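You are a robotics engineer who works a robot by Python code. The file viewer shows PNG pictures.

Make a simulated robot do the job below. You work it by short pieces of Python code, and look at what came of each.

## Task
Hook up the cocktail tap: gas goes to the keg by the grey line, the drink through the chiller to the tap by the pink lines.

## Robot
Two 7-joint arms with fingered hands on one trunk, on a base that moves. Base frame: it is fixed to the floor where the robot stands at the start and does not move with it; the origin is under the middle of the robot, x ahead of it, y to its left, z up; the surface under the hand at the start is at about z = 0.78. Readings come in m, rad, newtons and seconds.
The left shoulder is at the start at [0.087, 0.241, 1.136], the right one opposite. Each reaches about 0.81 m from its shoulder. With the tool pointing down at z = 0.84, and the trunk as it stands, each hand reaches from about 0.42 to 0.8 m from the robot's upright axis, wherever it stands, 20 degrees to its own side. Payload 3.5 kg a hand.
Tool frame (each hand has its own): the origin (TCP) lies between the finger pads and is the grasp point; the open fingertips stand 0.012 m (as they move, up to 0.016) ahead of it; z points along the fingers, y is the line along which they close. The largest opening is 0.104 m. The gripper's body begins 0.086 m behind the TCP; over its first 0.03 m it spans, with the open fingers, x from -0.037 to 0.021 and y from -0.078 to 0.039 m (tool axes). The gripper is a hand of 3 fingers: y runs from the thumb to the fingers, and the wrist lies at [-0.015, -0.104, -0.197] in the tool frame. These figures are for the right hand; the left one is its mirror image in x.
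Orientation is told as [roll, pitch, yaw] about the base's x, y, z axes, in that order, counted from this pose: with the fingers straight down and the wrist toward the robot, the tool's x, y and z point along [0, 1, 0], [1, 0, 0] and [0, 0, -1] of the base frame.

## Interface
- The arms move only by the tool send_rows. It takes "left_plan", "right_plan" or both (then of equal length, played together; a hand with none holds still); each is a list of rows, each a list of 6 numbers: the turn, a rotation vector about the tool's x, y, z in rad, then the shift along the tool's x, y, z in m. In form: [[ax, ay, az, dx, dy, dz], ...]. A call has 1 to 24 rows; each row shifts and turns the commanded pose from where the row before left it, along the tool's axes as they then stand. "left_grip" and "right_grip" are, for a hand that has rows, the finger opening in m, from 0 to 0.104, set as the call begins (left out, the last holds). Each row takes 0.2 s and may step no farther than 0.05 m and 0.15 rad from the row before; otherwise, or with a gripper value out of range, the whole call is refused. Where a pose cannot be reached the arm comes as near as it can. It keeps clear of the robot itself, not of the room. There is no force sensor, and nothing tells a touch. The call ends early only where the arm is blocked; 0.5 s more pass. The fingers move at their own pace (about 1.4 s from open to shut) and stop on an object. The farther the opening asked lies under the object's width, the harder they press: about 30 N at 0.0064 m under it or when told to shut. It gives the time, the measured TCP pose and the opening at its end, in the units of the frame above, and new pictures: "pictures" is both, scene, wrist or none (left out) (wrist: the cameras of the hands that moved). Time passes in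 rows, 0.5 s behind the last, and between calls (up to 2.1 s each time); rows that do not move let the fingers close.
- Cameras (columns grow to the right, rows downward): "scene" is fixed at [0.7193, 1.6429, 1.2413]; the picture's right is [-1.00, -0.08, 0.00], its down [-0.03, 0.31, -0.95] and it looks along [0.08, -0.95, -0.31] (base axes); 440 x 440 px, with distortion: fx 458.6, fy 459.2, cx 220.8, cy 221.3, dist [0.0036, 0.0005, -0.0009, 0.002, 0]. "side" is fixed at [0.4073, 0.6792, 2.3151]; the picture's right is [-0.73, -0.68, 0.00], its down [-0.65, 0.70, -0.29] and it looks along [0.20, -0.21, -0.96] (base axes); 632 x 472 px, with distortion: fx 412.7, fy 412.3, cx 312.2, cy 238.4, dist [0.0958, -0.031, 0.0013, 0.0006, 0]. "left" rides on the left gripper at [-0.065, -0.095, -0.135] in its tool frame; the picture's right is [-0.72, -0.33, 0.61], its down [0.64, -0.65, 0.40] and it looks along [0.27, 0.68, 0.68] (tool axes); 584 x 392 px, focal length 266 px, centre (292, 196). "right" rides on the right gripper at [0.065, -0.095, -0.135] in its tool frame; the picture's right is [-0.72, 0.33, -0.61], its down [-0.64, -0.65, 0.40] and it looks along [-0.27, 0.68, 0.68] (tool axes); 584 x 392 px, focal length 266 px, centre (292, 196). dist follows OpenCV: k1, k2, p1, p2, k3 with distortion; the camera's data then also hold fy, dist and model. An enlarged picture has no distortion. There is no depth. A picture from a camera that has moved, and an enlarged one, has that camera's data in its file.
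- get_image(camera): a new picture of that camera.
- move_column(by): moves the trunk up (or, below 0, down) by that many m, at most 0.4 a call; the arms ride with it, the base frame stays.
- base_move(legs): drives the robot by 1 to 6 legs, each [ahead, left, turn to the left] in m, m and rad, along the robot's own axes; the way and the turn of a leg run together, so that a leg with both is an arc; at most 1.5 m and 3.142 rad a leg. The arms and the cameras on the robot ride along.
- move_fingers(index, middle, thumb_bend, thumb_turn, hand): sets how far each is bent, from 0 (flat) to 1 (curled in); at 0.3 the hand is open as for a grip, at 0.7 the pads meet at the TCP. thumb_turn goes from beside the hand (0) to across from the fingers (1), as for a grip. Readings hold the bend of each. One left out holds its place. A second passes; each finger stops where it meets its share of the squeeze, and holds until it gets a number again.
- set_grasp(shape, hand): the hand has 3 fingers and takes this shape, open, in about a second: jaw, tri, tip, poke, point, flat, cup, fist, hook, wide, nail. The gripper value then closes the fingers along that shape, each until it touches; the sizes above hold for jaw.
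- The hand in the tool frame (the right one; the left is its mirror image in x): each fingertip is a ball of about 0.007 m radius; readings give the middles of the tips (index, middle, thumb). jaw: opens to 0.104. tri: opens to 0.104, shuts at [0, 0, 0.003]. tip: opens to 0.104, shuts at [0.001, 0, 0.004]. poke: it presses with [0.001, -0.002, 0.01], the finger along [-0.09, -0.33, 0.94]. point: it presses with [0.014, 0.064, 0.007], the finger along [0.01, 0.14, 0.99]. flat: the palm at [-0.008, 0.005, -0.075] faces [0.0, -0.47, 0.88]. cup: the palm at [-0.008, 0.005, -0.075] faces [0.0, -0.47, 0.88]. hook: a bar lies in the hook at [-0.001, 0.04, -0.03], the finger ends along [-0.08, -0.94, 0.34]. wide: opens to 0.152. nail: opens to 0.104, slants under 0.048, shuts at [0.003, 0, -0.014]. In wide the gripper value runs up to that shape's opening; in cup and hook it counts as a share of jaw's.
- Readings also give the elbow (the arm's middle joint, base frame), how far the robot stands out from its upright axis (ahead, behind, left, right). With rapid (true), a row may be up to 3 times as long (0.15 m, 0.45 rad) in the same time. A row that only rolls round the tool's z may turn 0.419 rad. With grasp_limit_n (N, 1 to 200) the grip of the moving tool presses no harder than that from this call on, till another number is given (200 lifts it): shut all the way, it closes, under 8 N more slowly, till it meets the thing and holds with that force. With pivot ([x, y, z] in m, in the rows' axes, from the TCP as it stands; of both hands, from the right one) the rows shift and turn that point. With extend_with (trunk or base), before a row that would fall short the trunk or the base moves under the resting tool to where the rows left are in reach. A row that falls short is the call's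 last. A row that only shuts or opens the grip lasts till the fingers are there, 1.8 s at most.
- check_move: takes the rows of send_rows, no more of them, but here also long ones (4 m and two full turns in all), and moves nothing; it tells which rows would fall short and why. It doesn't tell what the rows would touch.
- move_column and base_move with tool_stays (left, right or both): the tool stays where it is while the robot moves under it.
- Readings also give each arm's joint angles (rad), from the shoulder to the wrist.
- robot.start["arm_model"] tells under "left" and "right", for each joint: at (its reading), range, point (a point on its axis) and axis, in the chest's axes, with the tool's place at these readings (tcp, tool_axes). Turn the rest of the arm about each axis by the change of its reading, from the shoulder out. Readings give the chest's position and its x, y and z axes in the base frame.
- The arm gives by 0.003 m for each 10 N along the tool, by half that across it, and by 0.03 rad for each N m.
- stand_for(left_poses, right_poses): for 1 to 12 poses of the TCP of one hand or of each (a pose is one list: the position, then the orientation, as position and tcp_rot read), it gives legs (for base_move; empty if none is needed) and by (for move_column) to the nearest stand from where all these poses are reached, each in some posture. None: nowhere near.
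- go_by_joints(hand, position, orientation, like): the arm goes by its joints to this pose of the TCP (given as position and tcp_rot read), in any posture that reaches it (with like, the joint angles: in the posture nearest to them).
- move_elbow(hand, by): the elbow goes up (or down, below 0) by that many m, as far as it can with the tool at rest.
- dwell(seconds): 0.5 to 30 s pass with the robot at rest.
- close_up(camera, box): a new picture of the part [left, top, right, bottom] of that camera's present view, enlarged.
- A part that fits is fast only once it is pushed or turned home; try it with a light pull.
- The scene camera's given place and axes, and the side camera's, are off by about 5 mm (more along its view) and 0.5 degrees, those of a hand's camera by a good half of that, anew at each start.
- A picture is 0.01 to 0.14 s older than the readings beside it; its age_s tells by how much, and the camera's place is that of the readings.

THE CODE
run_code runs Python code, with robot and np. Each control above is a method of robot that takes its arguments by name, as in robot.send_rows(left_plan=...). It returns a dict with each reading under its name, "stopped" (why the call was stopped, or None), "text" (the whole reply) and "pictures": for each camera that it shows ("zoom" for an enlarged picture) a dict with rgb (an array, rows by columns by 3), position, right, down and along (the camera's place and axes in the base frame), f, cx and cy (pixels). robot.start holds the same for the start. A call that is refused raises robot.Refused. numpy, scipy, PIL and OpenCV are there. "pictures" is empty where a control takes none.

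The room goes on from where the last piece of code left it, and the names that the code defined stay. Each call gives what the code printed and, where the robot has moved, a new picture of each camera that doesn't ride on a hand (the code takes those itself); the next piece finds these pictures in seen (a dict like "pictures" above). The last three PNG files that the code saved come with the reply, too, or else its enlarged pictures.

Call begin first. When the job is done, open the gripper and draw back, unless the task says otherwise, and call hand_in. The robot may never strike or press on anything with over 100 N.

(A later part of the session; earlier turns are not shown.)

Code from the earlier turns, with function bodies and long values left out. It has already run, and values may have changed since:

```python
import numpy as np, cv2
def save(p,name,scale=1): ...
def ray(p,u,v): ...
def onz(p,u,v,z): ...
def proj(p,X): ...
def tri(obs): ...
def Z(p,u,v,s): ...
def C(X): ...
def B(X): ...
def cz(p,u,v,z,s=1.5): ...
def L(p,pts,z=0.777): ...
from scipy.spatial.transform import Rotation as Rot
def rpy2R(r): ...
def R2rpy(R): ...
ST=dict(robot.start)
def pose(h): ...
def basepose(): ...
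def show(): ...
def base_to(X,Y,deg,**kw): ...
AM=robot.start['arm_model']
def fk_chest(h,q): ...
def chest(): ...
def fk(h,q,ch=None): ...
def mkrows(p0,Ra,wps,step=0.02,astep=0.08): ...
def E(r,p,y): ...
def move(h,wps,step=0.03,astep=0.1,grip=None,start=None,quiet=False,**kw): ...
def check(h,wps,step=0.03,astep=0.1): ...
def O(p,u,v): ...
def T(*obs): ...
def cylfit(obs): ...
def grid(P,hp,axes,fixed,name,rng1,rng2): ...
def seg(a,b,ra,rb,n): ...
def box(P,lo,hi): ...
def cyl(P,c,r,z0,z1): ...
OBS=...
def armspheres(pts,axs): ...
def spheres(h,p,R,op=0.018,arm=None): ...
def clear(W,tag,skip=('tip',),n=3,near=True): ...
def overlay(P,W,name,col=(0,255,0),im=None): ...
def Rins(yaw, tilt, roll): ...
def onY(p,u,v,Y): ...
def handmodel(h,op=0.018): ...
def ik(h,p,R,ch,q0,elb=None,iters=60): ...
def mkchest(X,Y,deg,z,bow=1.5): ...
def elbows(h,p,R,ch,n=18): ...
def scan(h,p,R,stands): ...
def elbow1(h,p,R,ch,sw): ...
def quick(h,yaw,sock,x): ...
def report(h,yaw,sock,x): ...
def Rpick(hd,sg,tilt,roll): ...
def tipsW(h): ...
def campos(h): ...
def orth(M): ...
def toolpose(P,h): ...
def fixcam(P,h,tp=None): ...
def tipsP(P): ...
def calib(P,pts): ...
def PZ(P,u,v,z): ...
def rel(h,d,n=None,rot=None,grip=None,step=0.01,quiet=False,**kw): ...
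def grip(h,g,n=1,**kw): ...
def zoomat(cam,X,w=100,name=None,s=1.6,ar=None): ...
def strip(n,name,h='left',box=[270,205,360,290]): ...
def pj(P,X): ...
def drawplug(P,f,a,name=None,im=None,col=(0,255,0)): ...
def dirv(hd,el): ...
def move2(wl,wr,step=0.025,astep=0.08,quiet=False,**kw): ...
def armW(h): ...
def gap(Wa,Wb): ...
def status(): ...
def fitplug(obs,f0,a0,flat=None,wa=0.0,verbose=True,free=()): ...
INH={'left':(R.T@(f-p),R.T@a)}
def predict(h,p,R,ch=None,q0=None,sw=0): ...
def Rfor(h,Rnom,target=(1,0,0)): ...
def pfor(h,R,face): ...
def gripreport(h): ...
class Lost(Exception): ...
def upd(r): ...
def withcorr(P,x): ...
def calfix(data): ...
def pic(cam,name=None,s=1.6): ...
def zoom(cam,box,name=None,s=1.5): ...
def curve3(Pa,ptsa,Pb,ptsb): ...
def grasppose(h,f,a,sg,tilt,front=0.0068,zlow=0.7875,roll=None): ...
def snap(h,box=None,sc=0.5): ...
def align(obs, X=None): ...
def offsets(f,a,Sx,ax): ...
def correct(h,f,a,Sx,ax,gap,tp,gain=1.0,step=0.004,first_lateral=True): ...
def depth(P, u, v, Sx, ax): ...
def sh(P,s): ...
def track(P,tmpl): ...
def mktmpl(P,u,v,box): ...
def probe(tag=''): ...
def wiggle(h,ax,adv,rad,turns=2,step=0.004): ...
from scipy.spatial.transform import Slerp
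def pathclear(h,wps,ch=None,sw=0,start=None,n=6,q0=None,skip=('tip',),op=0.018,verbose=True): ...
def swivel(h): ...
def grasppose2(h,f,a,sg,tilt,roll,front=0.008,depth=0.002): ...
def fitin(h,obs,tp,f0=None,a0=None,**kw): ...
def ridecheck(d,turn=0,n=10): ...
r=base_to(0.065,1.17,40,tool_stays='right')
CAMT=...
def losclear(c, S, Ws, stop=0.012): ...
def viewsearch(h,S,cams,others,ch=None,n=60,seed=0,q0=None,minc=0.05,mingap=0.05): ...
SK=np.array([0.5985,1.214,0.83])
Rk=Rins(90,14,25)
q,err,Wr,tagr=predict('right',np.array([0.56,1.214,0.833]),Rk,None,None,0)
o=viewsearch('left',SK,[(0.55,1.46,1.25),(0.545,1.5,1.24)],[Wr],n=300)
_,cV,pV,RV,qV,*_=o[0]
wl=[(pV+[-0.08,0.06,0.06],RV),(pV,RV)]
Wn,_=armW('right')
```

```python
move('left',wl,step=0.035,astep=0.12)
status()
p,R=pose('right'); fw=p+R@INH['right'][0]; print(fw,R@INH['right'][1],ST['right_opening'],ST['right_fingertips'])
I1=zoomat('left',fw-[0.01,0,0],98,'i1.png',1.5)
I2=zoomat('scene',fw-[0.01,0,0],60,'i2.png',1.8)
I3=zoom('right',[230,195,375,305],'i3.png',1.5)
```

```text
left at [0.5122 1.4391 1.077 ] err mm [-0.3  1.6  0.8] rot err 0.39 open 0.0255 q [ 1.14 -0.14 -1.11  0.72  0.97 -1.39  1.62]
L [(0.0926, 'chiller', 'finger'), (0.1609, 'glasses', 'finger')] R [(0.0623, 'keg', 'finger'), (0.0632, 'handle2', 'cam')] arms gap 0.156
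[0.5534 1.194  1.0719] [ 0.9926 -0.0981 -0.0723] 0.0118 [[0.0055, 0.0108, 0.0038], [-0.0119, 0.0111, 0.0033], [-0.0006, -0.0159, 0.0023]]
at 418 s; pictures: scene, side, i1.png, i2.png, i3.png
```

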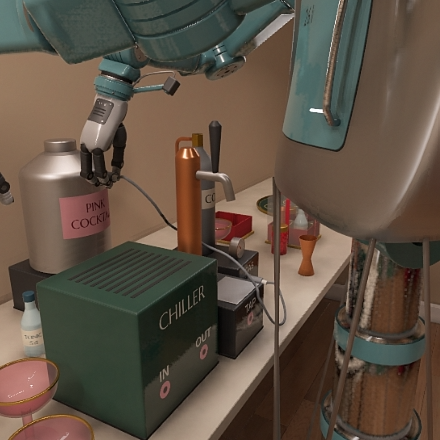

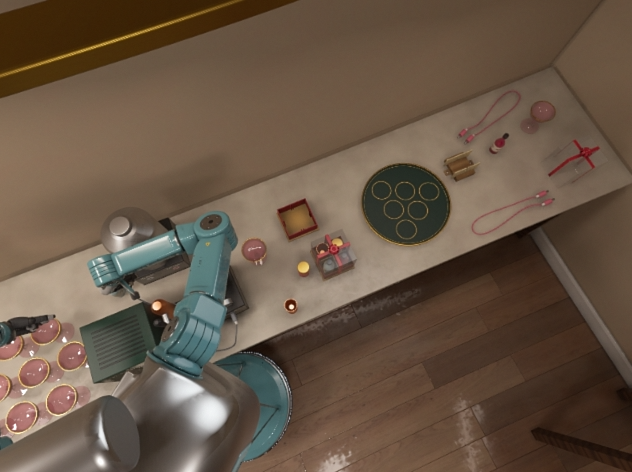

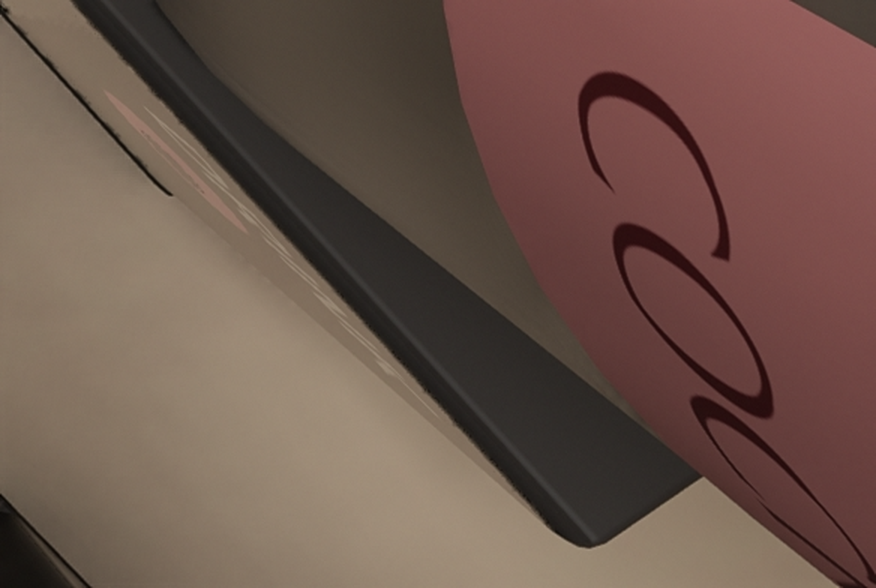

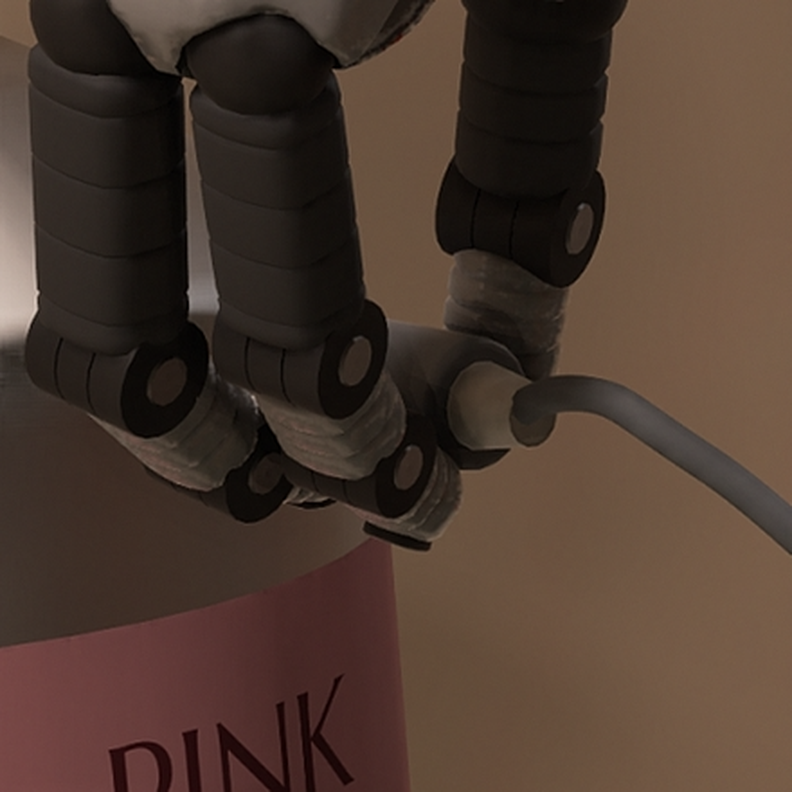

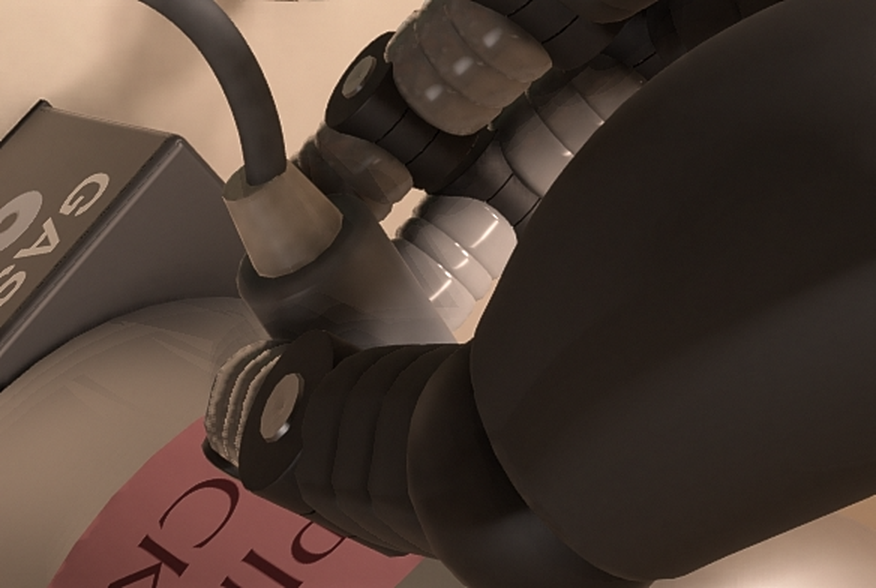

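```python
K1=zoomat('right',SK+[0,0,0.008],60,'k1.png',1.5)
Rk=Rfor('right',Rins(90,14,25)); print(Rot.from_matrix(Rk@Rins(90,14,25).T).as_rotvec(degrees=True))
print(swivel('right'))
for R_ in (Rins(90,14,25),Rk):
  for sw in (-10,10):
    wr=[(pfor('right',R_,[0.568,1.214,1.0]),R_),(pfor('right',R_,[0.573,1.214,0.92]),R_),(pfor('right',R_,[0.575,1.214,0.83]),R_),(pfor('right',R_,[0.595,1.214,0.83]),R_)]
    pathclear('right',wr,sw=sw); print()
```

```text
[-0.     -4.0822  5.8144]
(np.float64(0.0006819303209212644), -16)
[0.549 1.217 0.999] (0.0229, 'tower', 'cam') ikerr 0.0 q [ 0.81  0.89 -1.25  1.82  0.82 -1.19 -0.05]
[0.554 1.217 0.919] (0.0169, 'tower', 'cam') ikerr 0.0 q [ 0.7   0.78 -1.27  1.57  0.73 -1.01 -0.11]
[0.556 1.217 0.829] (0.0133, 'chiller', 'cam') ikerr 0.0 q [ 0.63  0.59 -1.3   1.18  0.71 -0.77 -0.21]
[0.576 1.217 0.829] (0.0033, 'kegbase', 'finger') ikerr 0.0 q [ 0.65  0.58 -1.28  1.1   0.78 -0.75 -0.31]

[0.549 1.217 0.999] (0.0229, 'tower', 'cam') ikerr 0.0 q [ 1.23  0.9  -1.81  1.82  0.93 -0.97  0.16]
[0.554 1.217 0.919] (0.0169, 'tower', 'cam') ikerr 0.0 q [ 1.04  0.79 -1.76  1.57  0.83 -0.83  0.12]
[0.556 1.217 0.829] (0.0133, 'chiller', 'cam') ikerr 0.0 q [ 0.85  0.61 -1.73  1.18  0.82 -0.63  0.02]
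[0.576 1.217 0.829] (0.0033, 'kegbase', 'finger') ikerr 0.0 q [ 0.86  0.59 -1.7   1.1   0.91 -0.6  -0.11]

[0.549 1.216 0.998] (0.0073, 'tower', 'cam') ikerr 0.0 q [ 0.78  0.9  -1.25  1.87  0.73 -1.17 -0.1 ]
[0.554 1.216 0.918] (0.0034, 'tower', 'cam') ikerr 0.0 q [ 0.67  0.79 -1.27  1.62  0.63 -0.99 -0.14]
[0.556 1.216 0.828] (0.0061, 'chiller', 'flange') ikerr 0.0 q [ 0.6   0.61 -1.31  1.23  0.59 -0.75 -0.22]
[0.576 1.216 0.828] (0.0053, 'kegbase', 'finger') ikerr 0.0 q [ 0.62  0.59 -1.28  1.15  0.66 -0.72 -0.31]

[0.549 1.216 0.998] (0.0073, 'tower', 'cam') ikerr 0.0 q [ 1.22  0.91 -1.82  1.87  0.81 -0.97  0.14]
[0.554 1.216 0.918] (0.0034, 'tower', 'cam') ikerr 0.0 q [ 1.02  0.8  -1.77  1.62  0.71 -0.83  0.12]
[0.556 1.216 0.828] (0.0061, 'chiller', 'flange') ikerr 0.0 q [ 0.84  0.62 -1.74  1.23  0.66 -0.63  0.05]
[0.576 1.216 0.828] (0.0053, 'kegbase', 'finger') ikerr 0.0 q [ 0.84  0.61 -1.71  1.15  0.75 -0.59 -0.07]
at 418 s; pictures: k1.png
```

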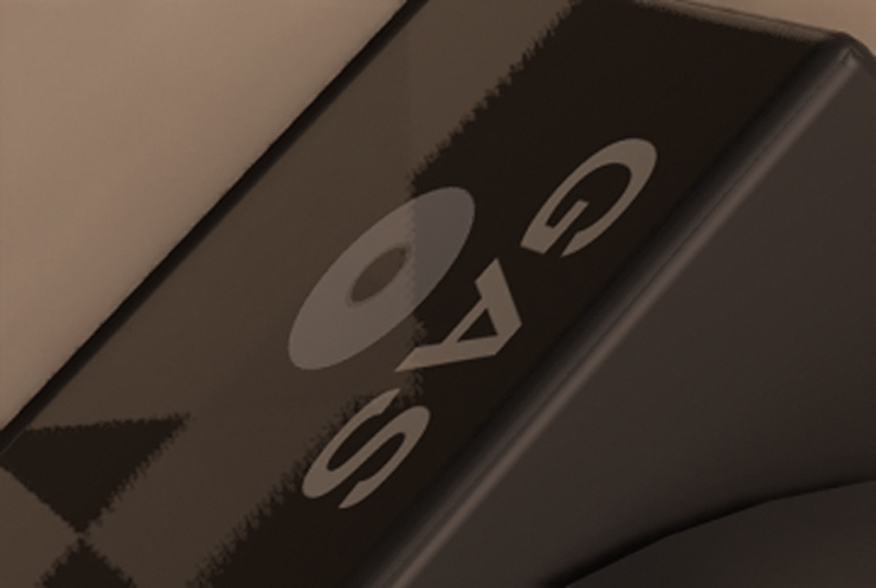

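```python
Rn=Rins(90,14,26)
move('right',[(np.array([0.548,1.215,1.04]),Rn),(np.array([0.549,1.217,1.0]),Rn)],step=0.015)
p,R=pose('right'); fw=p+R@INH['right'][0]
Wn,_=armW('right')
o=viewsearch('left',fw,[(0.55,1.47,1.25),(0.54,1.47,1.2),(0.53,1.46,1.18)],[Wn],n=400)
for x in o[:6]: print(round(x[0],2),x[1],x[2],x[4].round(2),x[5],round(x[6],3),np.round(x[7],2))
_,c_,p_,R_,q_,*_=o[0]
pathclear('left',[(p_,R_)],sw=-20,skip=())
move('left',[(p_,R_)],step=0.03,astep=0.1); status()
I1=zoomat('left',fw-[0.005,0,0],70,'i1.png',1.5)
K2=zoomat('right',SK+[0,0,0.008],70,'k2.png',1.5)
I3=zoom('right',[230,195,375,305],'i3.png',1.5)
```

```text
right at [0.5485 1.2188 0.9997] err mm [ 0.5 -1.8  0.3] rot err 0.44 open 0.0119 q [ 0.65  0.82 -1.02  1.81  0.76 -1.3  -0.14]
0.54 [0.55 1.47 1.25] [0.4874 1.4166 1.0928] [ 1.26 -0.11 -1.35  0.69  1.41 -1.45  1.76] (0.0971, 'chiller', 'finger') 0.12 [0.75 0.47]
0.6 [0.55 1.47 1.25] [0.504  1.4011 1.0932] [ 1.24 -0.09 -1.36  0.73  1.48 -1.33  1.79] (0.0924, 'chiller', 'finger') 0.104 [0.56 0.41]
0.65 [0.55 1.47 1.25] [0.5019 1.397  1.0956] [ 1.24 -0.09 -1.36  0.77  1.46 -1.36  1.94] (0.0957, 'chiller', 'finger') 0.101 [0.53 0.44]
0.69 [0.55 1.47 1.25] [0.4679 1.4016 1.1084] [ 1.28 -0.14 -1.34  0.66  1.49 -1.6   1.91] (0.1113, 'chiller', 'finger') 0.118 [0.78 0.4 ]
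0.71 [0.55 1.47 1.25] [0.5091 1.3868 1.0988] [ 1.23 -0.08 -1.36  0.79  1.5  -1.32  2.  ] (0.0979, 'chiller', 'finger') 0.093 [0.44 0.4 ]
0.76 [0.55 1.47 1.25] [0.5455 1.3817 1.0962] [ 1.19 -0.07 -1.38  0.8   1.51 -1.06  1.91] (0.0991, 'chiller', 'finger') 0.083 [0.24 0.43]
[0.487 1.417 1.093] (0.0905, 'chiller', 'tip') ikerr 0.0 q [ 1.26 -0.11 -1.35  0.69  1.41 -1.45  1.76]
left at [0.488  1.4178 1.094 ] err mm [-0.6 -1.2 -1.2] rot err 0.11 open 0.0255 q [ 1.22 -0.13 -1.23  0.69  1.28 -1.5   1.76]
L [(0.0985, 'chiller', 'finger'), (0.1761, 'glasses', 'finger')] R [(0.0264, 'tower', 'cam'), (0.0503, 'chiller', 'finger')] arms gap 0.121
at 421 s; pictures: scene, side, i1.png, k2.png, i3.png
```

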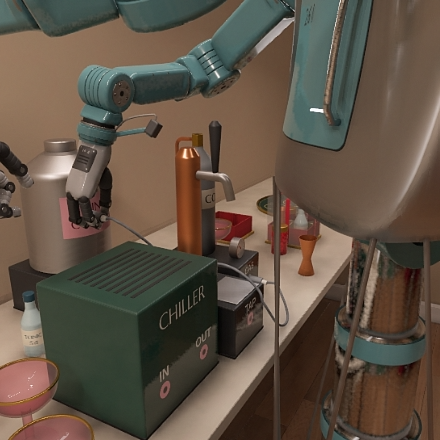

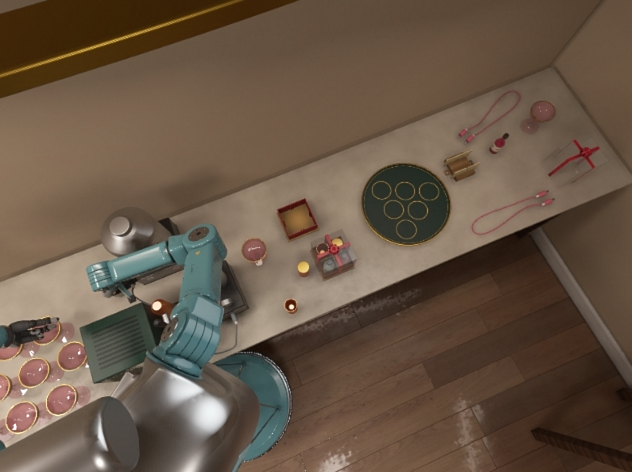

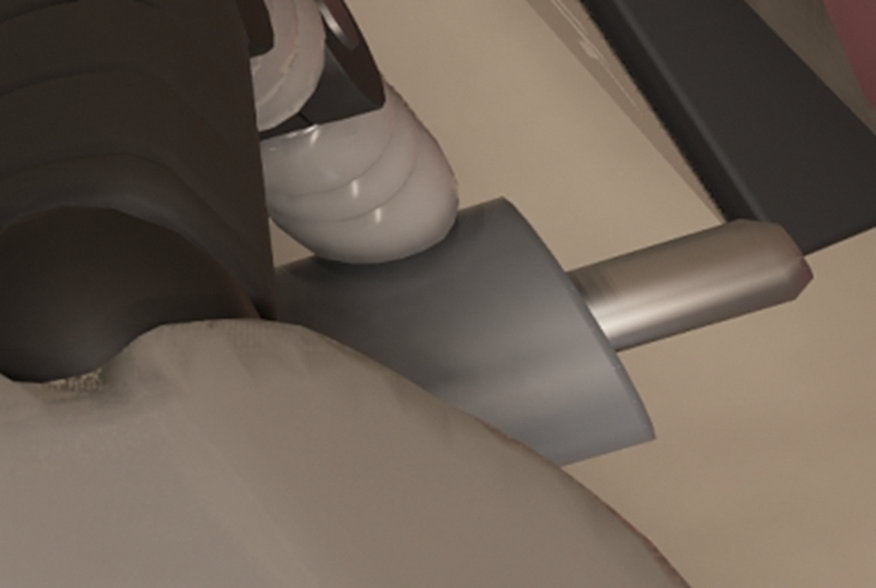

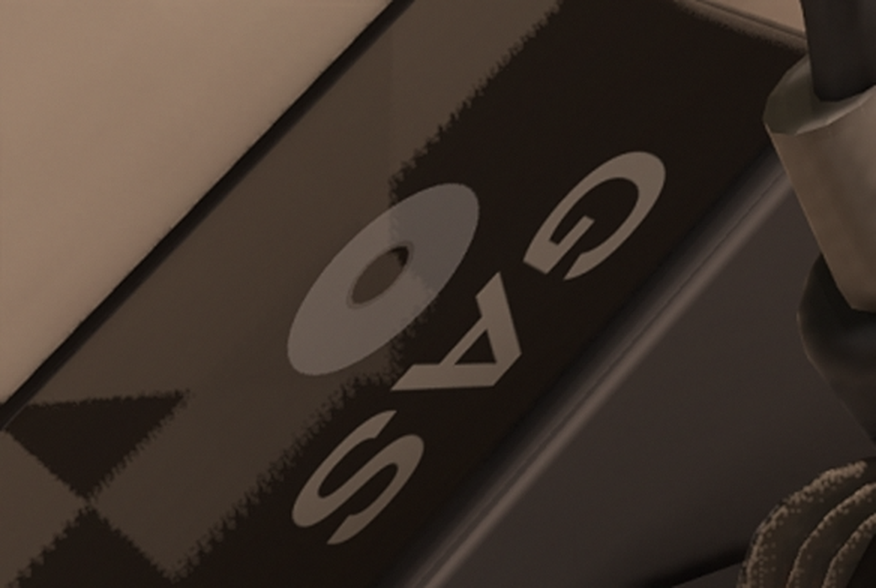

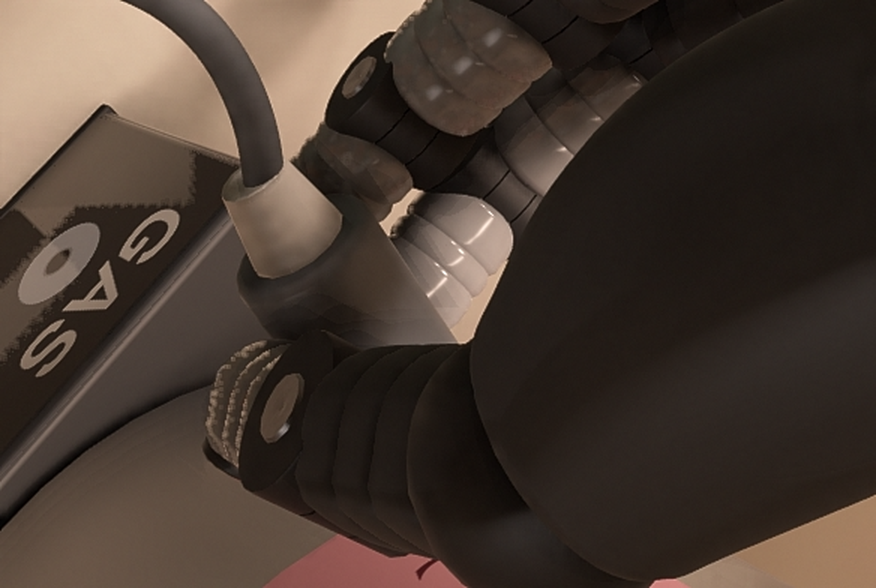

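```python
own=[(I3,'b',375,212),(I3,'b',455,338),(I3,'b',246,300),(I3,'b',270,335),(I3,'rc',345,194),(I3,'rc',238,272),(I3,-0.039,259,181)]
lo=[(I1,'b',470,207),(I1,'b',495,199),(I1,'b',285,266),(I1,'b',570,463),(I1,'b',648,440),(I1,'fc',560,262),(I1,'fc',635,385),(I1,'p',580,268),(I1,'p',730,222),(I1,'p',630,348),(I1,'p',785,302),(I1,0.0165,805,262)]
ff,aa=fitin('right',own+lo,I3['tp'],free=(I1,))
drawplug(I3,ff,aa,'d3.png'); Q=dict(I1); Q['position']=I1['position']+B(fitplug.shift[0])-B(np.zeros(3)); drawplug(Q,ff,aa,'d1.png')
print(T((K1,378,275),(K2,378,275)))
def PX(P,u,v,X):
    o,d=(C(x) for x in ray(*O(P,u,v))); return o+d*(X-o[0])/d[0]
print(PX(K1,378,275,0.5985),PX(K2,378,275,0.5985),PZ(K1,378,275,0.83),PZ(K2,378,275,0.83))
```

```text
face [0.5673 1.2131 1.0044] axis [ 0.9918 -0.1276  0.001 ] heading -7.3 elev 0.1 rms mm 0.17 shift [[-2.672   4.0178  3.4376]]
in hand (array([-0.0177, -0.006 ,  0.0024]), array([-0.9509, -0.1121,  0.2885]))
right along [-23.559   -7.6986 -15.1991] above axis [-8.5921 -4.1269 -4.5068] radial [16.4382 16.578  12.6207]
(array([0.5915, 1.211 , 0.8401]), array([0.2, 0.2]))
[0.5985 1.2137 0.8234] [0.5985 1.2123 0.8241] [0.5958 1.2127 0.83  ] [0.5959 1.2118 0.83  ]
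at 421 s; pictures: d3.png, d1.png
```

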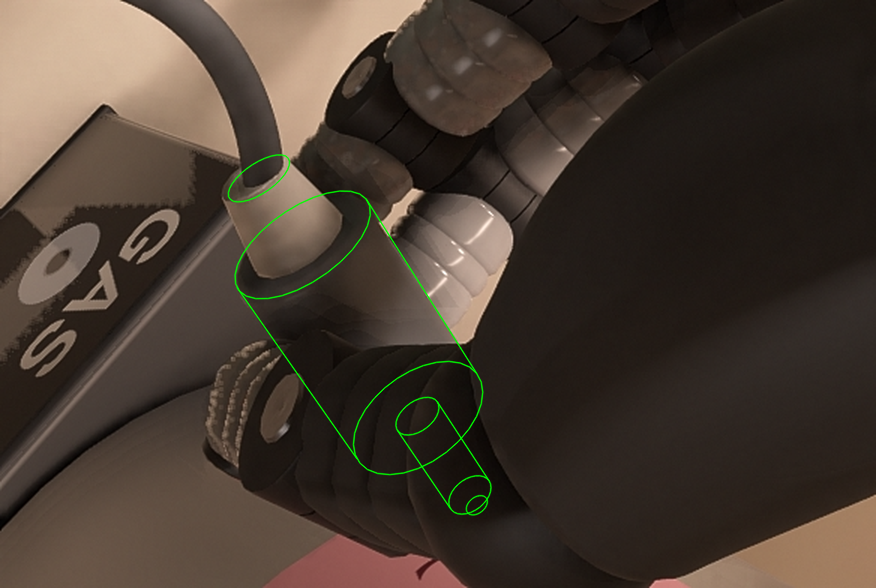

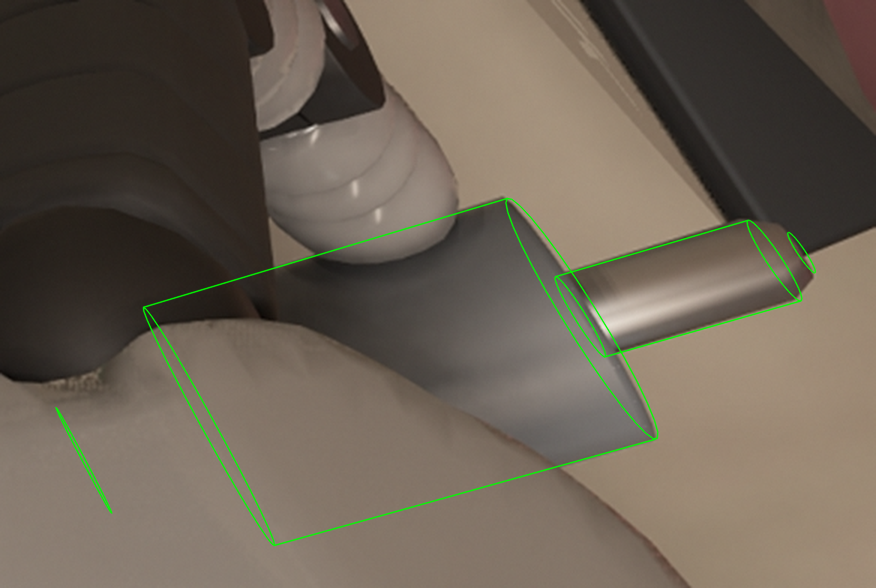

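```python
e1=PZ(K2,2,402,0.78); e2=PZ(K2,392,2,0.78); print(e1,e2,np.degrees(np.arctan2(-(e2-e1)[0],(e2-e1)[1])))
e1=PZ(K2,455,585,0.875); e2=PZ(K2,785,182,0.875); print(e1,e2,np.degrees(np.arctan2(-(e2-e1)[0],(e2-e1)[1])))
e1=PZ(K1,2,445,0.78); e2=PZ(K1,412,2,0.78); print(e1,e2,np.degrees(np.arctan2(-(e2-e1)[0],(e2-e1)[1])))
INH['right']=(np.array([-0.0186,-0.0043,0.0048]),INH['right'][1]); gripreport('right')
AXK=dirv(np.radians(1.3),0)
for hdg in (1.3,-1.0):
  for el in (0,-2):
    tgt=dirv(np.radians(hdg),np.radians(el))
    for ro in (26,29,32,35):
        R_=Rfor('right',Rins(90,14,ro),tgt); o=[]
        for F in ([0.572,1.213,0.95],[0.574,1.213,0.87],[0.576,1.213,0.83],[0.592,1.213,0.83]):
            W,tag=spheres('right',pfor('right',R_,F),R_); o.append(clear(W,tag,n=1)[0])
        print(hdg,el,ro,o)
```

```text
[0.5959 1.1791 0.78  ] [0.596  1.2391 0.78  ] -0.15867874772934423
[0.6013 1.1937 0.875 ] [0.5992 1.239  0.875 ] 2.665877073763094
[0.5971 1.1795 0.78  ] [0.5963 1.2454 0.78  ] 0.684828102644624
right along [-24.8975  -9.0371 -16.5376] above axis [-6.4568 -1.9916 -2.3715] radial [13.7817 14.3566 13.8318]
1.3 0 26 [(0.0145, 'tower', 'cam'), (0.0162, 'tower', 'cam'), (0.0169, 'chiller', 'flange'), (0.0105, 'kegbase', 'finger')]
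1.3 0 29 [(0.0189, 'tower', 'cam'), (0.0169, 'chiller', 'palm'), (0.0166, 'chiller', 'flange'), (0.0105, 'kegbase', 'finger')]
1.3 0 32 [(0.0221, 'chiller', 'finger'), (0.0168, 'chiller', 'palm'), (0.0116, 'chiller', 'cam'), (0.0105, 'kegbase', 'finger')]
1.3 0 35 [(0.0208, 'chiller', 'finger'), (0.0167, 'chiller', 'palm'), (0.0083, 'chiller', 'cam'), (0.0105, 'kegbase', 'finger')]
1.3 -2 26 [(0.0191, 'tower', 'cam'), (0.0187, 'chiller', 'finger'), (0.0207, 'chiller', 'finger'), (0.0108, 'kegbase', 'finger')]
1.3 -2 29 [(0.0232, 'tower', 'cam'), (0.0186, 'chiller', 'finger'), (0.0206, 'chiller', 'finger'), (0.0109, 'kegbase', 'finger')]
1.3 -2 32 [(0.0242, 'chiller', 'finger'), (0.0184, 'chiller', 'finger'), (0.0166, 'chiller', 'cam'), (0.0109, 'kegbase', 'finger')]
1.3 -2 35 [(0.0226, 'chiller', 'finger'), (0.0182, 'chiller', 'finger'), (0.0129, 'chiller', 'cam'), (0.0109, 'kegbase', 'finger')]
-1.0 0 26 [(0.0153, 'tower', 'cam'), (0.0169, 'tower', 'cam'), (0.017, 'chiller', 'flange'), (0.0095, 'kegbase', 'finger')]
-1.0 0 29 [(0.0205, 'tower', 'cam'), (0.0181, 'chiller', 'palm'), (0.0141, 'chiller', 'cam'), (0.0095, 'kegbase', 'finger')]
-1.0 0 32 [(0.0243, 'chiller', 'finger'), (0.0182, 'chiller', 'palm'), (0.0098, 'chiller', 'cam'), (0.0096, 'kegbase', 'finger')]
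-1.0 0 35 [(0.0231, 'chiller', 'finger'), (0.0182, 'chiller', 'palm'), (0.0074, 'chiller', 'cam'), (0.0096, 'kegbase', 'finger')]
-1.0 -2 26 [(0.0196, 'tower', 'cam'), (0.0211, 'chiller', 'finger'), (0.0221, 'chiller', 'flange'), (0.0098, 'kegbase', 'finger')]
-1.0 -2 29 [(0.0245, 'tower', 'cam'), (0.021, 'chiller', 'finger'), (0.0186, 'chiller', 'cam'), (0.0099, 'kegbase', 'finger')]
-1.0 -2 32 [(0.0263, 'chiller', 'finger'), (0.021, 'chiller', 'finger'), (0.0151, 'chiller', 'cam'), (0.0099, 'kegbase', 'finger')]
-1.0 -2 35 [(0.0249, 'chiller', 'finger'), (0.0209, 'chiller', 'finger'), (0.0105, 'chiller', 'cam'), (0.01, 'kegbase', 'finger')]
at 421 s; pictures: none, as the robot has not moved
```

```python
AXK=dirv(np.radians(1.0),0)
RK=Rfor('right',Rins(90,14,28.5),AXK)
def safemove(h,wps,minc=0.008,step=0.012,chunk=0.03,skip=('tip',),**kw):
    # go in short pieces; stop when the modelled clearance gets small
    for p1,R1 in wps:
        p0,R0=pose(h); n=max(1,int(np.ceil(np.linalg.norm(p1-p0)/chunk))); sl=Slerp([0,1],Rot.from_matrix([R0,R1]))
        for t in np.linspace(0,1,n+1)[1:]:
            p=p0+(p1-p0)*t; R=sl(t).as_matrix(); sw=swivel(h)[1]
            q,err,W,tag=predict(h,p,R,None,None,sw); c=clear(W,tag,skip=skip,n=1)[0]
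            if c[0]<minc or err>0.003: print('halt before',p,c,err,'sw',sw); return False
            r=move(h,[(p,R)],step=step,astep=0.06,quiet=True,**kw); W,tag=armW(h)
            print(pose(h)[0],clear(W,tag,skip=skip,n=2),'sw',swivel(h)[1],'open',ST[h+'_opening'])
            if r['stopped']: return False
    return True
upd(robot.move_elbow(hand='right',by=0.05)); print(swivel('right'),ST['right_joint angles'])
safemove('right',[(pfor('right',RK,[0.572,1.213,1.0]),RK),(pfor('right',RK,[0.573,1.213,0.91]),RK)])
K3=zoomat('right',SK+[0,0,0.008],90,'k3.png',1.5)
```

```text
(np.float64(0.0031872811991397946), -6) [0.911, 0.89, -1.381, 1.805, 0.853, -1.152, 0.0]
[0.551  1.2129 0.9956] [(0.0235, 'tower', 'cam'), (0.0445, 'chiller', 'finger')] sw -4 open 0.0119
[0.5519 1.2136 0.9678] [(0.0182, 'tower', 'cam'), (0.0323, 'chiller', 'finger')] sw -4 open 0.0119
[0.5522 1.2134 0.9366] [(0.0171, 'tower', 'cam'), (0.0181, 'chiller', 'finger')] sw -4 open 0.0119
[0.556  1.2131 0.9085] [(0.0187, 'chiller', 'palm'), (0.0203, 'tower', 'cam')] sw -2 open 0.0119
at 426 s; pictures: scene, side, k3.png
```

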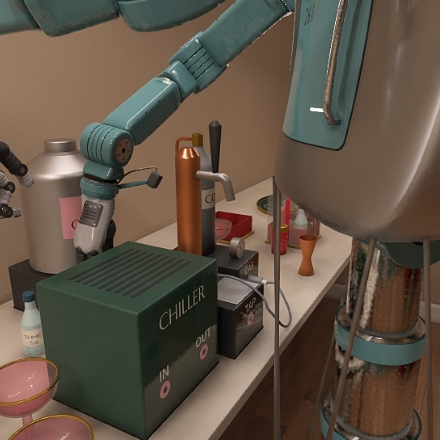

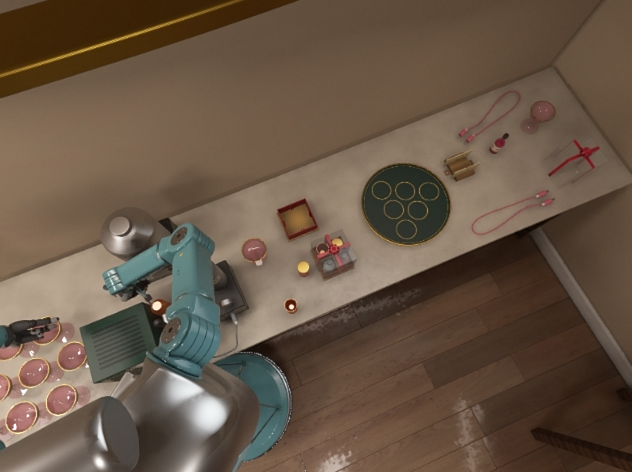

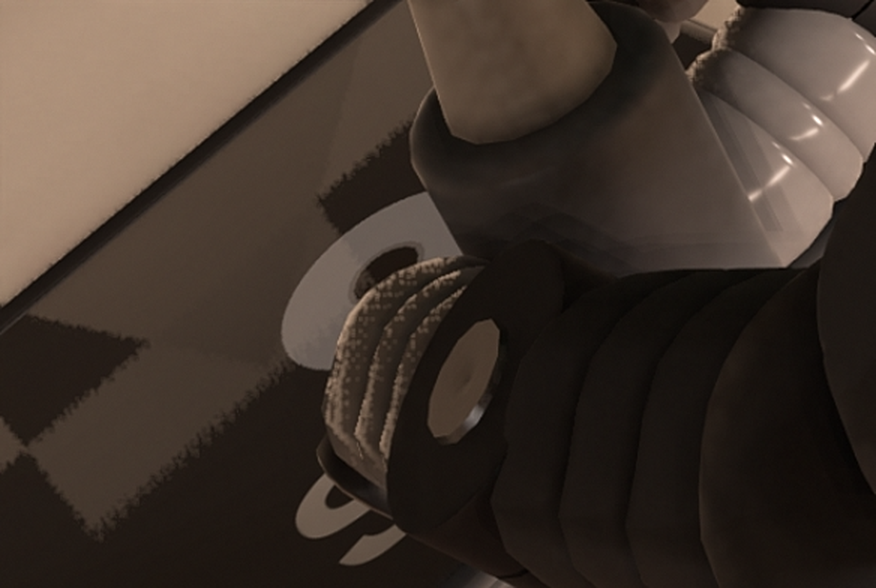

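```python
print(T((K1,378,275),(K2,378,275),(K3,388,277)), PZ(K3,388,277,0.83), PX(K3,388,277,0.597))
Wn,_=armW('right')
o=viewsearch('left',SK,[(0.525,1.48,1.21),(0.525,1.50,1.23)],[Wn],n=500)
for x in o[:4]: print(round(x[0],2),x[1],x[2],x[4].round(2),x[5],round(x[6],3),np.round(x[7],2))
VA=o[0]
pathclear('left',[VA[2:4]],sw=-20,skip=())
move('left',[VA[2:4]],step=0.03,astep=0.1)
safemove('right',[(pfor('right',RK,[0.574,1.2125,0.832]),RK)])
L1=zoomat('left',SK-[0.012,0,0],60,'l1.png',1.5)
I3=zoom('right',[230,195,375,305],'i3.png',1.5)
```

```text
(array([0.5906, 1.2105, 0.8424]), array([0.2, 0.4, 0.5])) [0.5981 1.2123 0.83  ] [0.597  1.212  0.8319]
0.29 [0.525 1.48  1.21 ] [0.4463 1.4103 1.0671] [ 1.19 -0.03 -1.36  0.79  1.49 -1.51  1.83] (0.0701, 'chiller', 'finger') 0.154 [0.76 0.05]
0.33 [0.525 1.5   1.23 ] [0.4613 1.4247 1.0826] [ 1.2   0.01 -1.34  0.8   1.53 -1.44  1.75] (0.0861, 'chiller', 'finger') 0.165 [0.61 0.06]
0.34 [0.525 1.5   1.23 ] [0.4398 1.4345 1.0888] [ 1.23 -0.04 -1.33  0.67  1.53 -1.58  1.59] (0.0965, 'chiller', 'finger') 0.181 [ 0.78 -0.05]
0.34 [0.525 1.48  1.21 ] [0.4502 1.417  1.062 ] [ 1.19 -0.06 -1.36  0.68  1.51 -1.46  1.55] (0.0651, 'chiller', 'finger') 0.16 [ 0.71 -0.03]
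[0.446 1.41  1.067] (0.0701, 'chiller', 'finger') ikerr 0.0 q [ 1.19 -0.03 -1.36  0.79  1.49 -1.51  1.83]
left at [0.446  1.4106 1.068 ] err mm [ 0.2 -0.3 -0.9] rot err 0.27 open 0.0255 q [ 1.18 -0.03 -1.35  0.78  1.47 -1.51  1.83]
[0.5551 1.2133 0.8833] [(0.0177, 'chiller', 'palm'), (0.0197, 'tower', 'cam')] sw -2 open 0.0117
[0.5527 1.2129 0.8548] [(0.0156, 'chiller', 'finger'), (0.0183, 'tower', 'cam')] sw 0 open 0.0116
[0.5548 1.2145 0.8307] [(0.0151, 'chiller', 'flange'), (0.02, 'tower', 'cam')] sw -2 open 0.0112
at 430 s; pictures: scene, side, l1.png, i3.png
```

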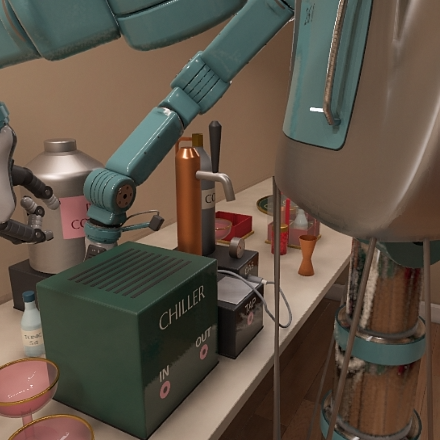

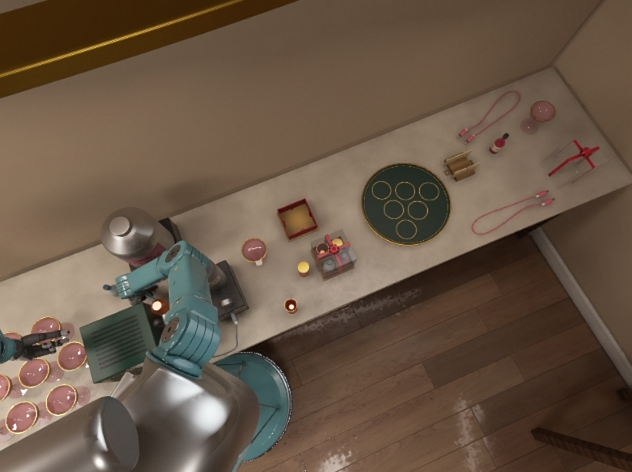

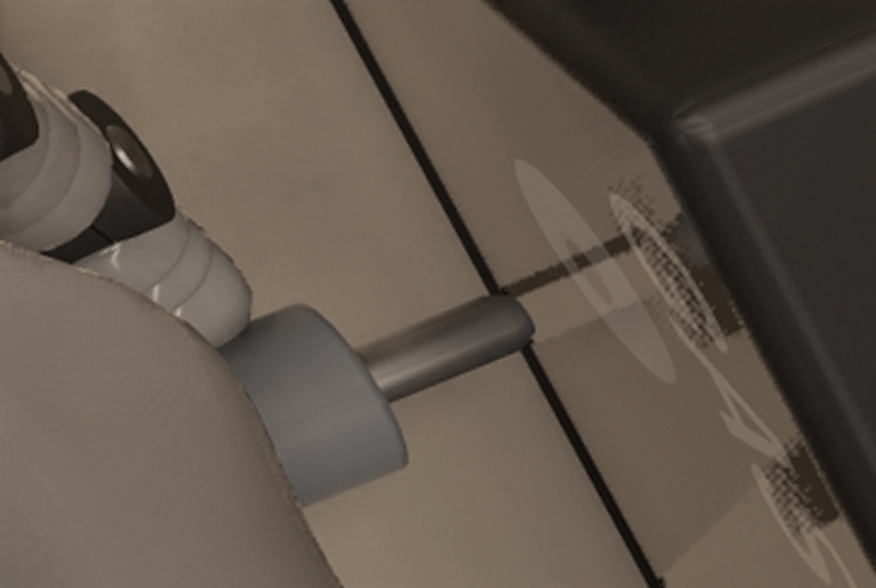

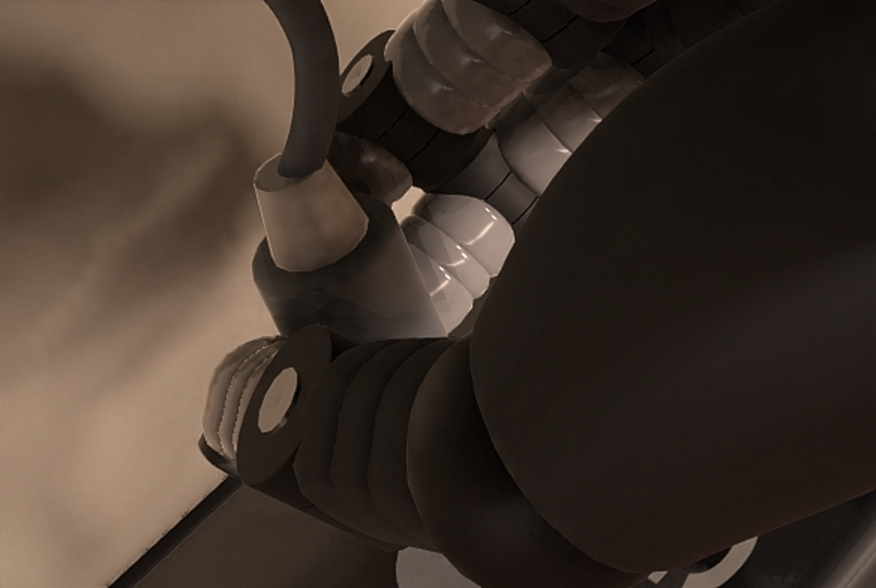

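```python
I4=zoom('right',[240,205,400,325],'i4.png',1.5)
Wn,_=armW('right')
o=viewsearch('left',SK,[(0.545,1.36,1.27),(0.54,1.37,1.25)],[Wn],n=500,mingap=0.045)
for x in o[:4]: print(round(x[0],2),x[1],x[2],x[4].round(2),x[5],round(x[6],3),np.round(x[7],2),losclear(x[1],SK-[0.01,0,0],[Wn]))
VB=o[0]
pathclear('left',[VB[2:4]],sw=-20,skip=())
move('left',[VB[2:4]],step=0.03,astep=0.1); status()
L2=zoomat('left',SK-[0.012,0,0],60,'l2.png',1.5)
I3=zoom('right',[230,195,375,305],'i3.png',1.5)
print(ST['right_opening'],ST['right_fingertips'])
```

```text
0.21 [0.54 1.37 1.25] [0.4716 1.3234 1.0931] [ 1.22 -0.16 -1.41  0.89  1.42 -1.44  1.86] (0.0944, 'chiller', 'finger') 0.074 [ 0.5  -0.12] (np.float64(0.017578282875109246), np.float64(0.020168561412091328))
0.24 [0.545 1.36  1.27 ] [0.4697 1.334  1.1115] [ 1.27 -0.21 -1.39  0.86  1.36 -1.55  1.81] (0.1155, 'chiller', 'finger') 0.092 [ 0.58 -0.11] (np.float64(0.018423024661051758), np.float64(0.019905280989168887))
0.26 [0.54 1.37 1.25] [0.469  1.2971 1.1047] [ 1.22 -0.16 -1.41  0.91  1.55 -1.41  1.94] (0.104, 'chiller', 'finger') 0.058 [ 0.43 -0.24] (np.float64(0.017578282875109246), np.float64(0.020168561412091328))
0.27 [0.545 1.36  1.27 ] [0.4569 1.2959 1.13  ] [ 1.27 -0.21 -1.39  0.86  1.57 -1.57  1.95] (0.1301, 'tower', 'tip') 0.074 [ 0.52 -0.31] (np.float64(0.018423024661051758), np.float64(0.019905280989168887))
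[0.472 1.323 1.093] (0.0739, 'chiller', 'finger') ikerr 0.0 q [ 1.22 -0.16 -1.41  0.89  1.42 -1.44  1.86]
left at [0.4711 1.3222 1.0936] err mm [ 0.5  1.1 -0.5] rot err 0.35 open 0.0255 q [ 1.25 -0.16 -1.48  0.89  1.48 -1.41  1.86]
L [(0.0951, 'chiller', 'finger'), (0.16, 'tower', 'thumb')] R [(0.015, 'chiller', 'flange'), (0.02, 'tower', 'cam')] arms gap 0.074
0.0111 [[0.0069, 0.0103, 0.0038], [-0.0111, 0.0113, 0.0028], [0.0018, -0.0148, 0.0026]]
at 431 s; pictures: scene, side, i4.png, l2.png, i3.png
```

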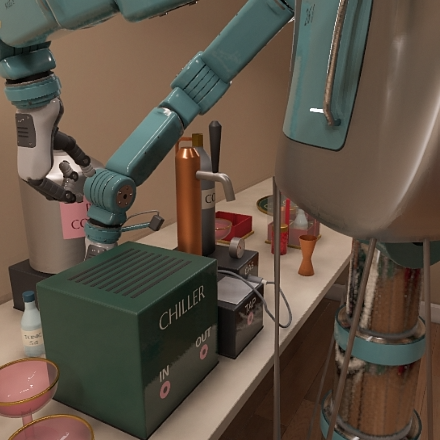

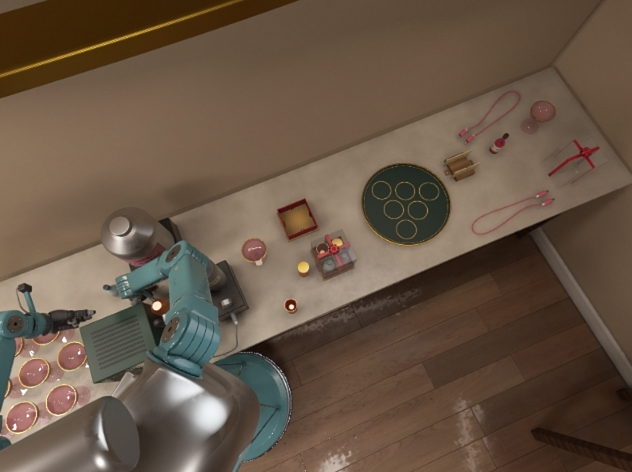

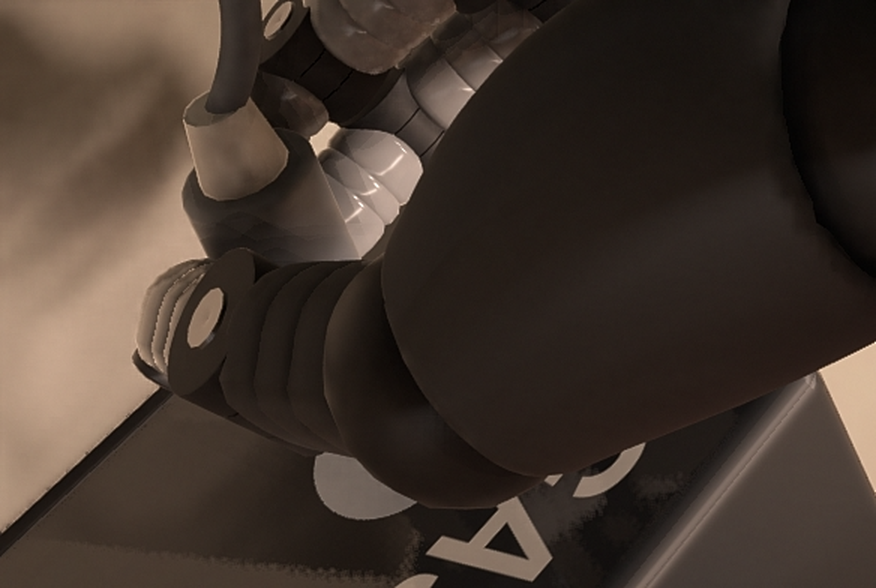

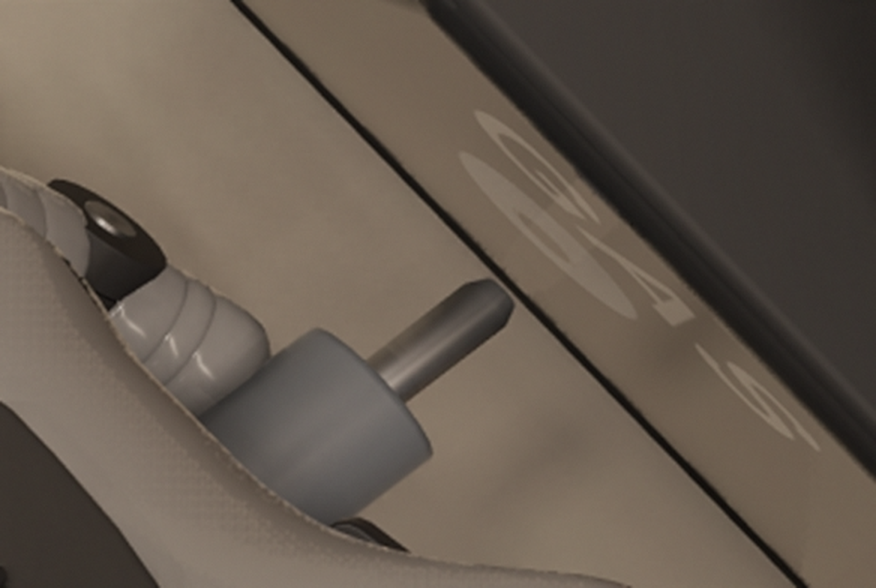

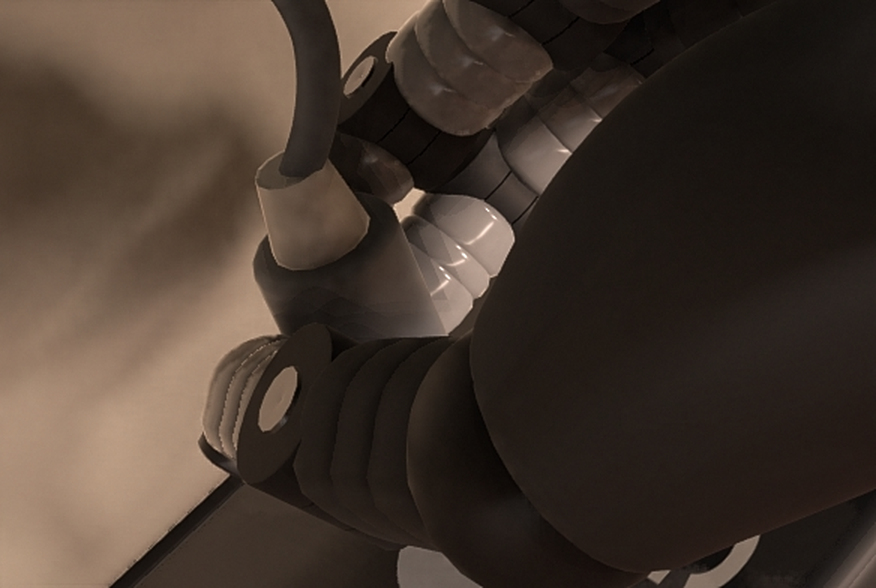

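```python
XF=0.598
c2=PX(K2,378,275,XF); ref={'ap1':PX(K2,521,354,XF)-c2,'ap2':PX(K2,492,386,XF)-c2,'rf':PX(K2,392,389,XF)-c2}
print(ref)
est=[PX(I4,552,557,XF)-ref['ap1'],PX(I4,530,582,XF)-ref['ap2'],PX(I4,427,553,XF)-ref['rf']]; print(est)
Sx=np.mean(est,0)
ring=lambda S,r,ax=AXK:np.array([S+r*(np.cos(t)*np.cross([0,0,1],ax)+np.sin(t)*np.array([0,0,1])) for t in np.linspace(0,2*np.pi,60)])
print('ring r',np.linalg.norm(PX(K2,476,198,XF)-c2),np.linalg.norm(PX(K2,292,365,XF)-c2),np.linalg.norm(PX(K2,340,248,XF)-c2),np.linalg.norm(PX(K2,420,310,XF)-c2))
_,(A,Bq)=align([(L1,595,271),(L2,548,235)],Sx)
own=[(I3,'b',396,215),(I3,'b',445,330),(I3,'b',257,285),(I3,'b',278,330),(I3,'rc',372,197),(I3,'rc',253,262),(I3,-0.039,291,168)]
oa=[(A,'b',240,331),(A,'b',292,306),(A,'b',305,503),(A,'b',400,468),(A,'fc',362,360),(A,'fc',403,440),(A,'p',365,347),(A,'p',475,298),(A,'p',398,399),(A,'p',510,352)]
ob=[(Bq,'b',215,405),(Bq,'b',310,332),(Bq,'b',340,520),(Bq,'b',428,458),(Bq,'fc',362,360),(Bq,'fc',412,412),(Bq,'p',372,354),(Bq,'p',460,288),(Bq,'p',410,398),(Bq,'p',500,331)]
ff,aa=fitin('right',own+oa+ob,I3['tp']); offsets(ff,aa,Sx,AXK)
f2,a2=fitplug(oa+ob,ff,aa); offsets(f2,a2,Sx,AXK)
drawplug(A,ff,aa,'d1.png'); drawplug(Bq,ff,aa,'d2.png'); drawplug(I3,ff,aa,'d3.png')
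```

```text
{'ap1': array([0.    , 0.0007, 0.0358]), 'ap2': array([ 0.    , -0.0032,  0.0358]), 'rf': array([ 0.    , -0.0084,  0.0205])}
[array([0.598 , 1.2118, 0.8289]), array([0.598 , 1.2115, 0.8288]), array([0.598 , 1.2118, 0.829 ])]
ring r 0.012598765400781196 0.012019453072283382 0.011771863224898566 0.013083127035553409
socket [0.598  1.2132 0.8348] [0.3 0.3]
face [0.5748 1.2119 0.8311] axis [ 0.9898 -0.0986 -0.1033] heading -5.7 elev -5.9 rms mm 0.29 shift []
in hand (array([-0.0187, -0.0048,  0.0071]), array([-0.8911, -0.16  ,  0.4247]))
right along [-26.6362 -11.1817 -18.585 ] above axis [-8.8179 -0.463  -3.7153] radial [13.5823 14.5039 13.9755]
gap mm 6.8 lateral mm [ 0.  -1.3  0.5] angle deg [ 0.1 -5.9  6.6]
face [0.5748 1.2117 0.8308] axis [ 0.9833 -0.1066 -0.1475] heading -6.2 elev -8.5 rms mm 0.23 shift []
gap mm 7.0 lateral mm [ 0.  -1.6 -0.5] angle deg [ 0.1 -8.4  7.1]
at 431 s; pictures: d1.png, d2.png, d3.png
```

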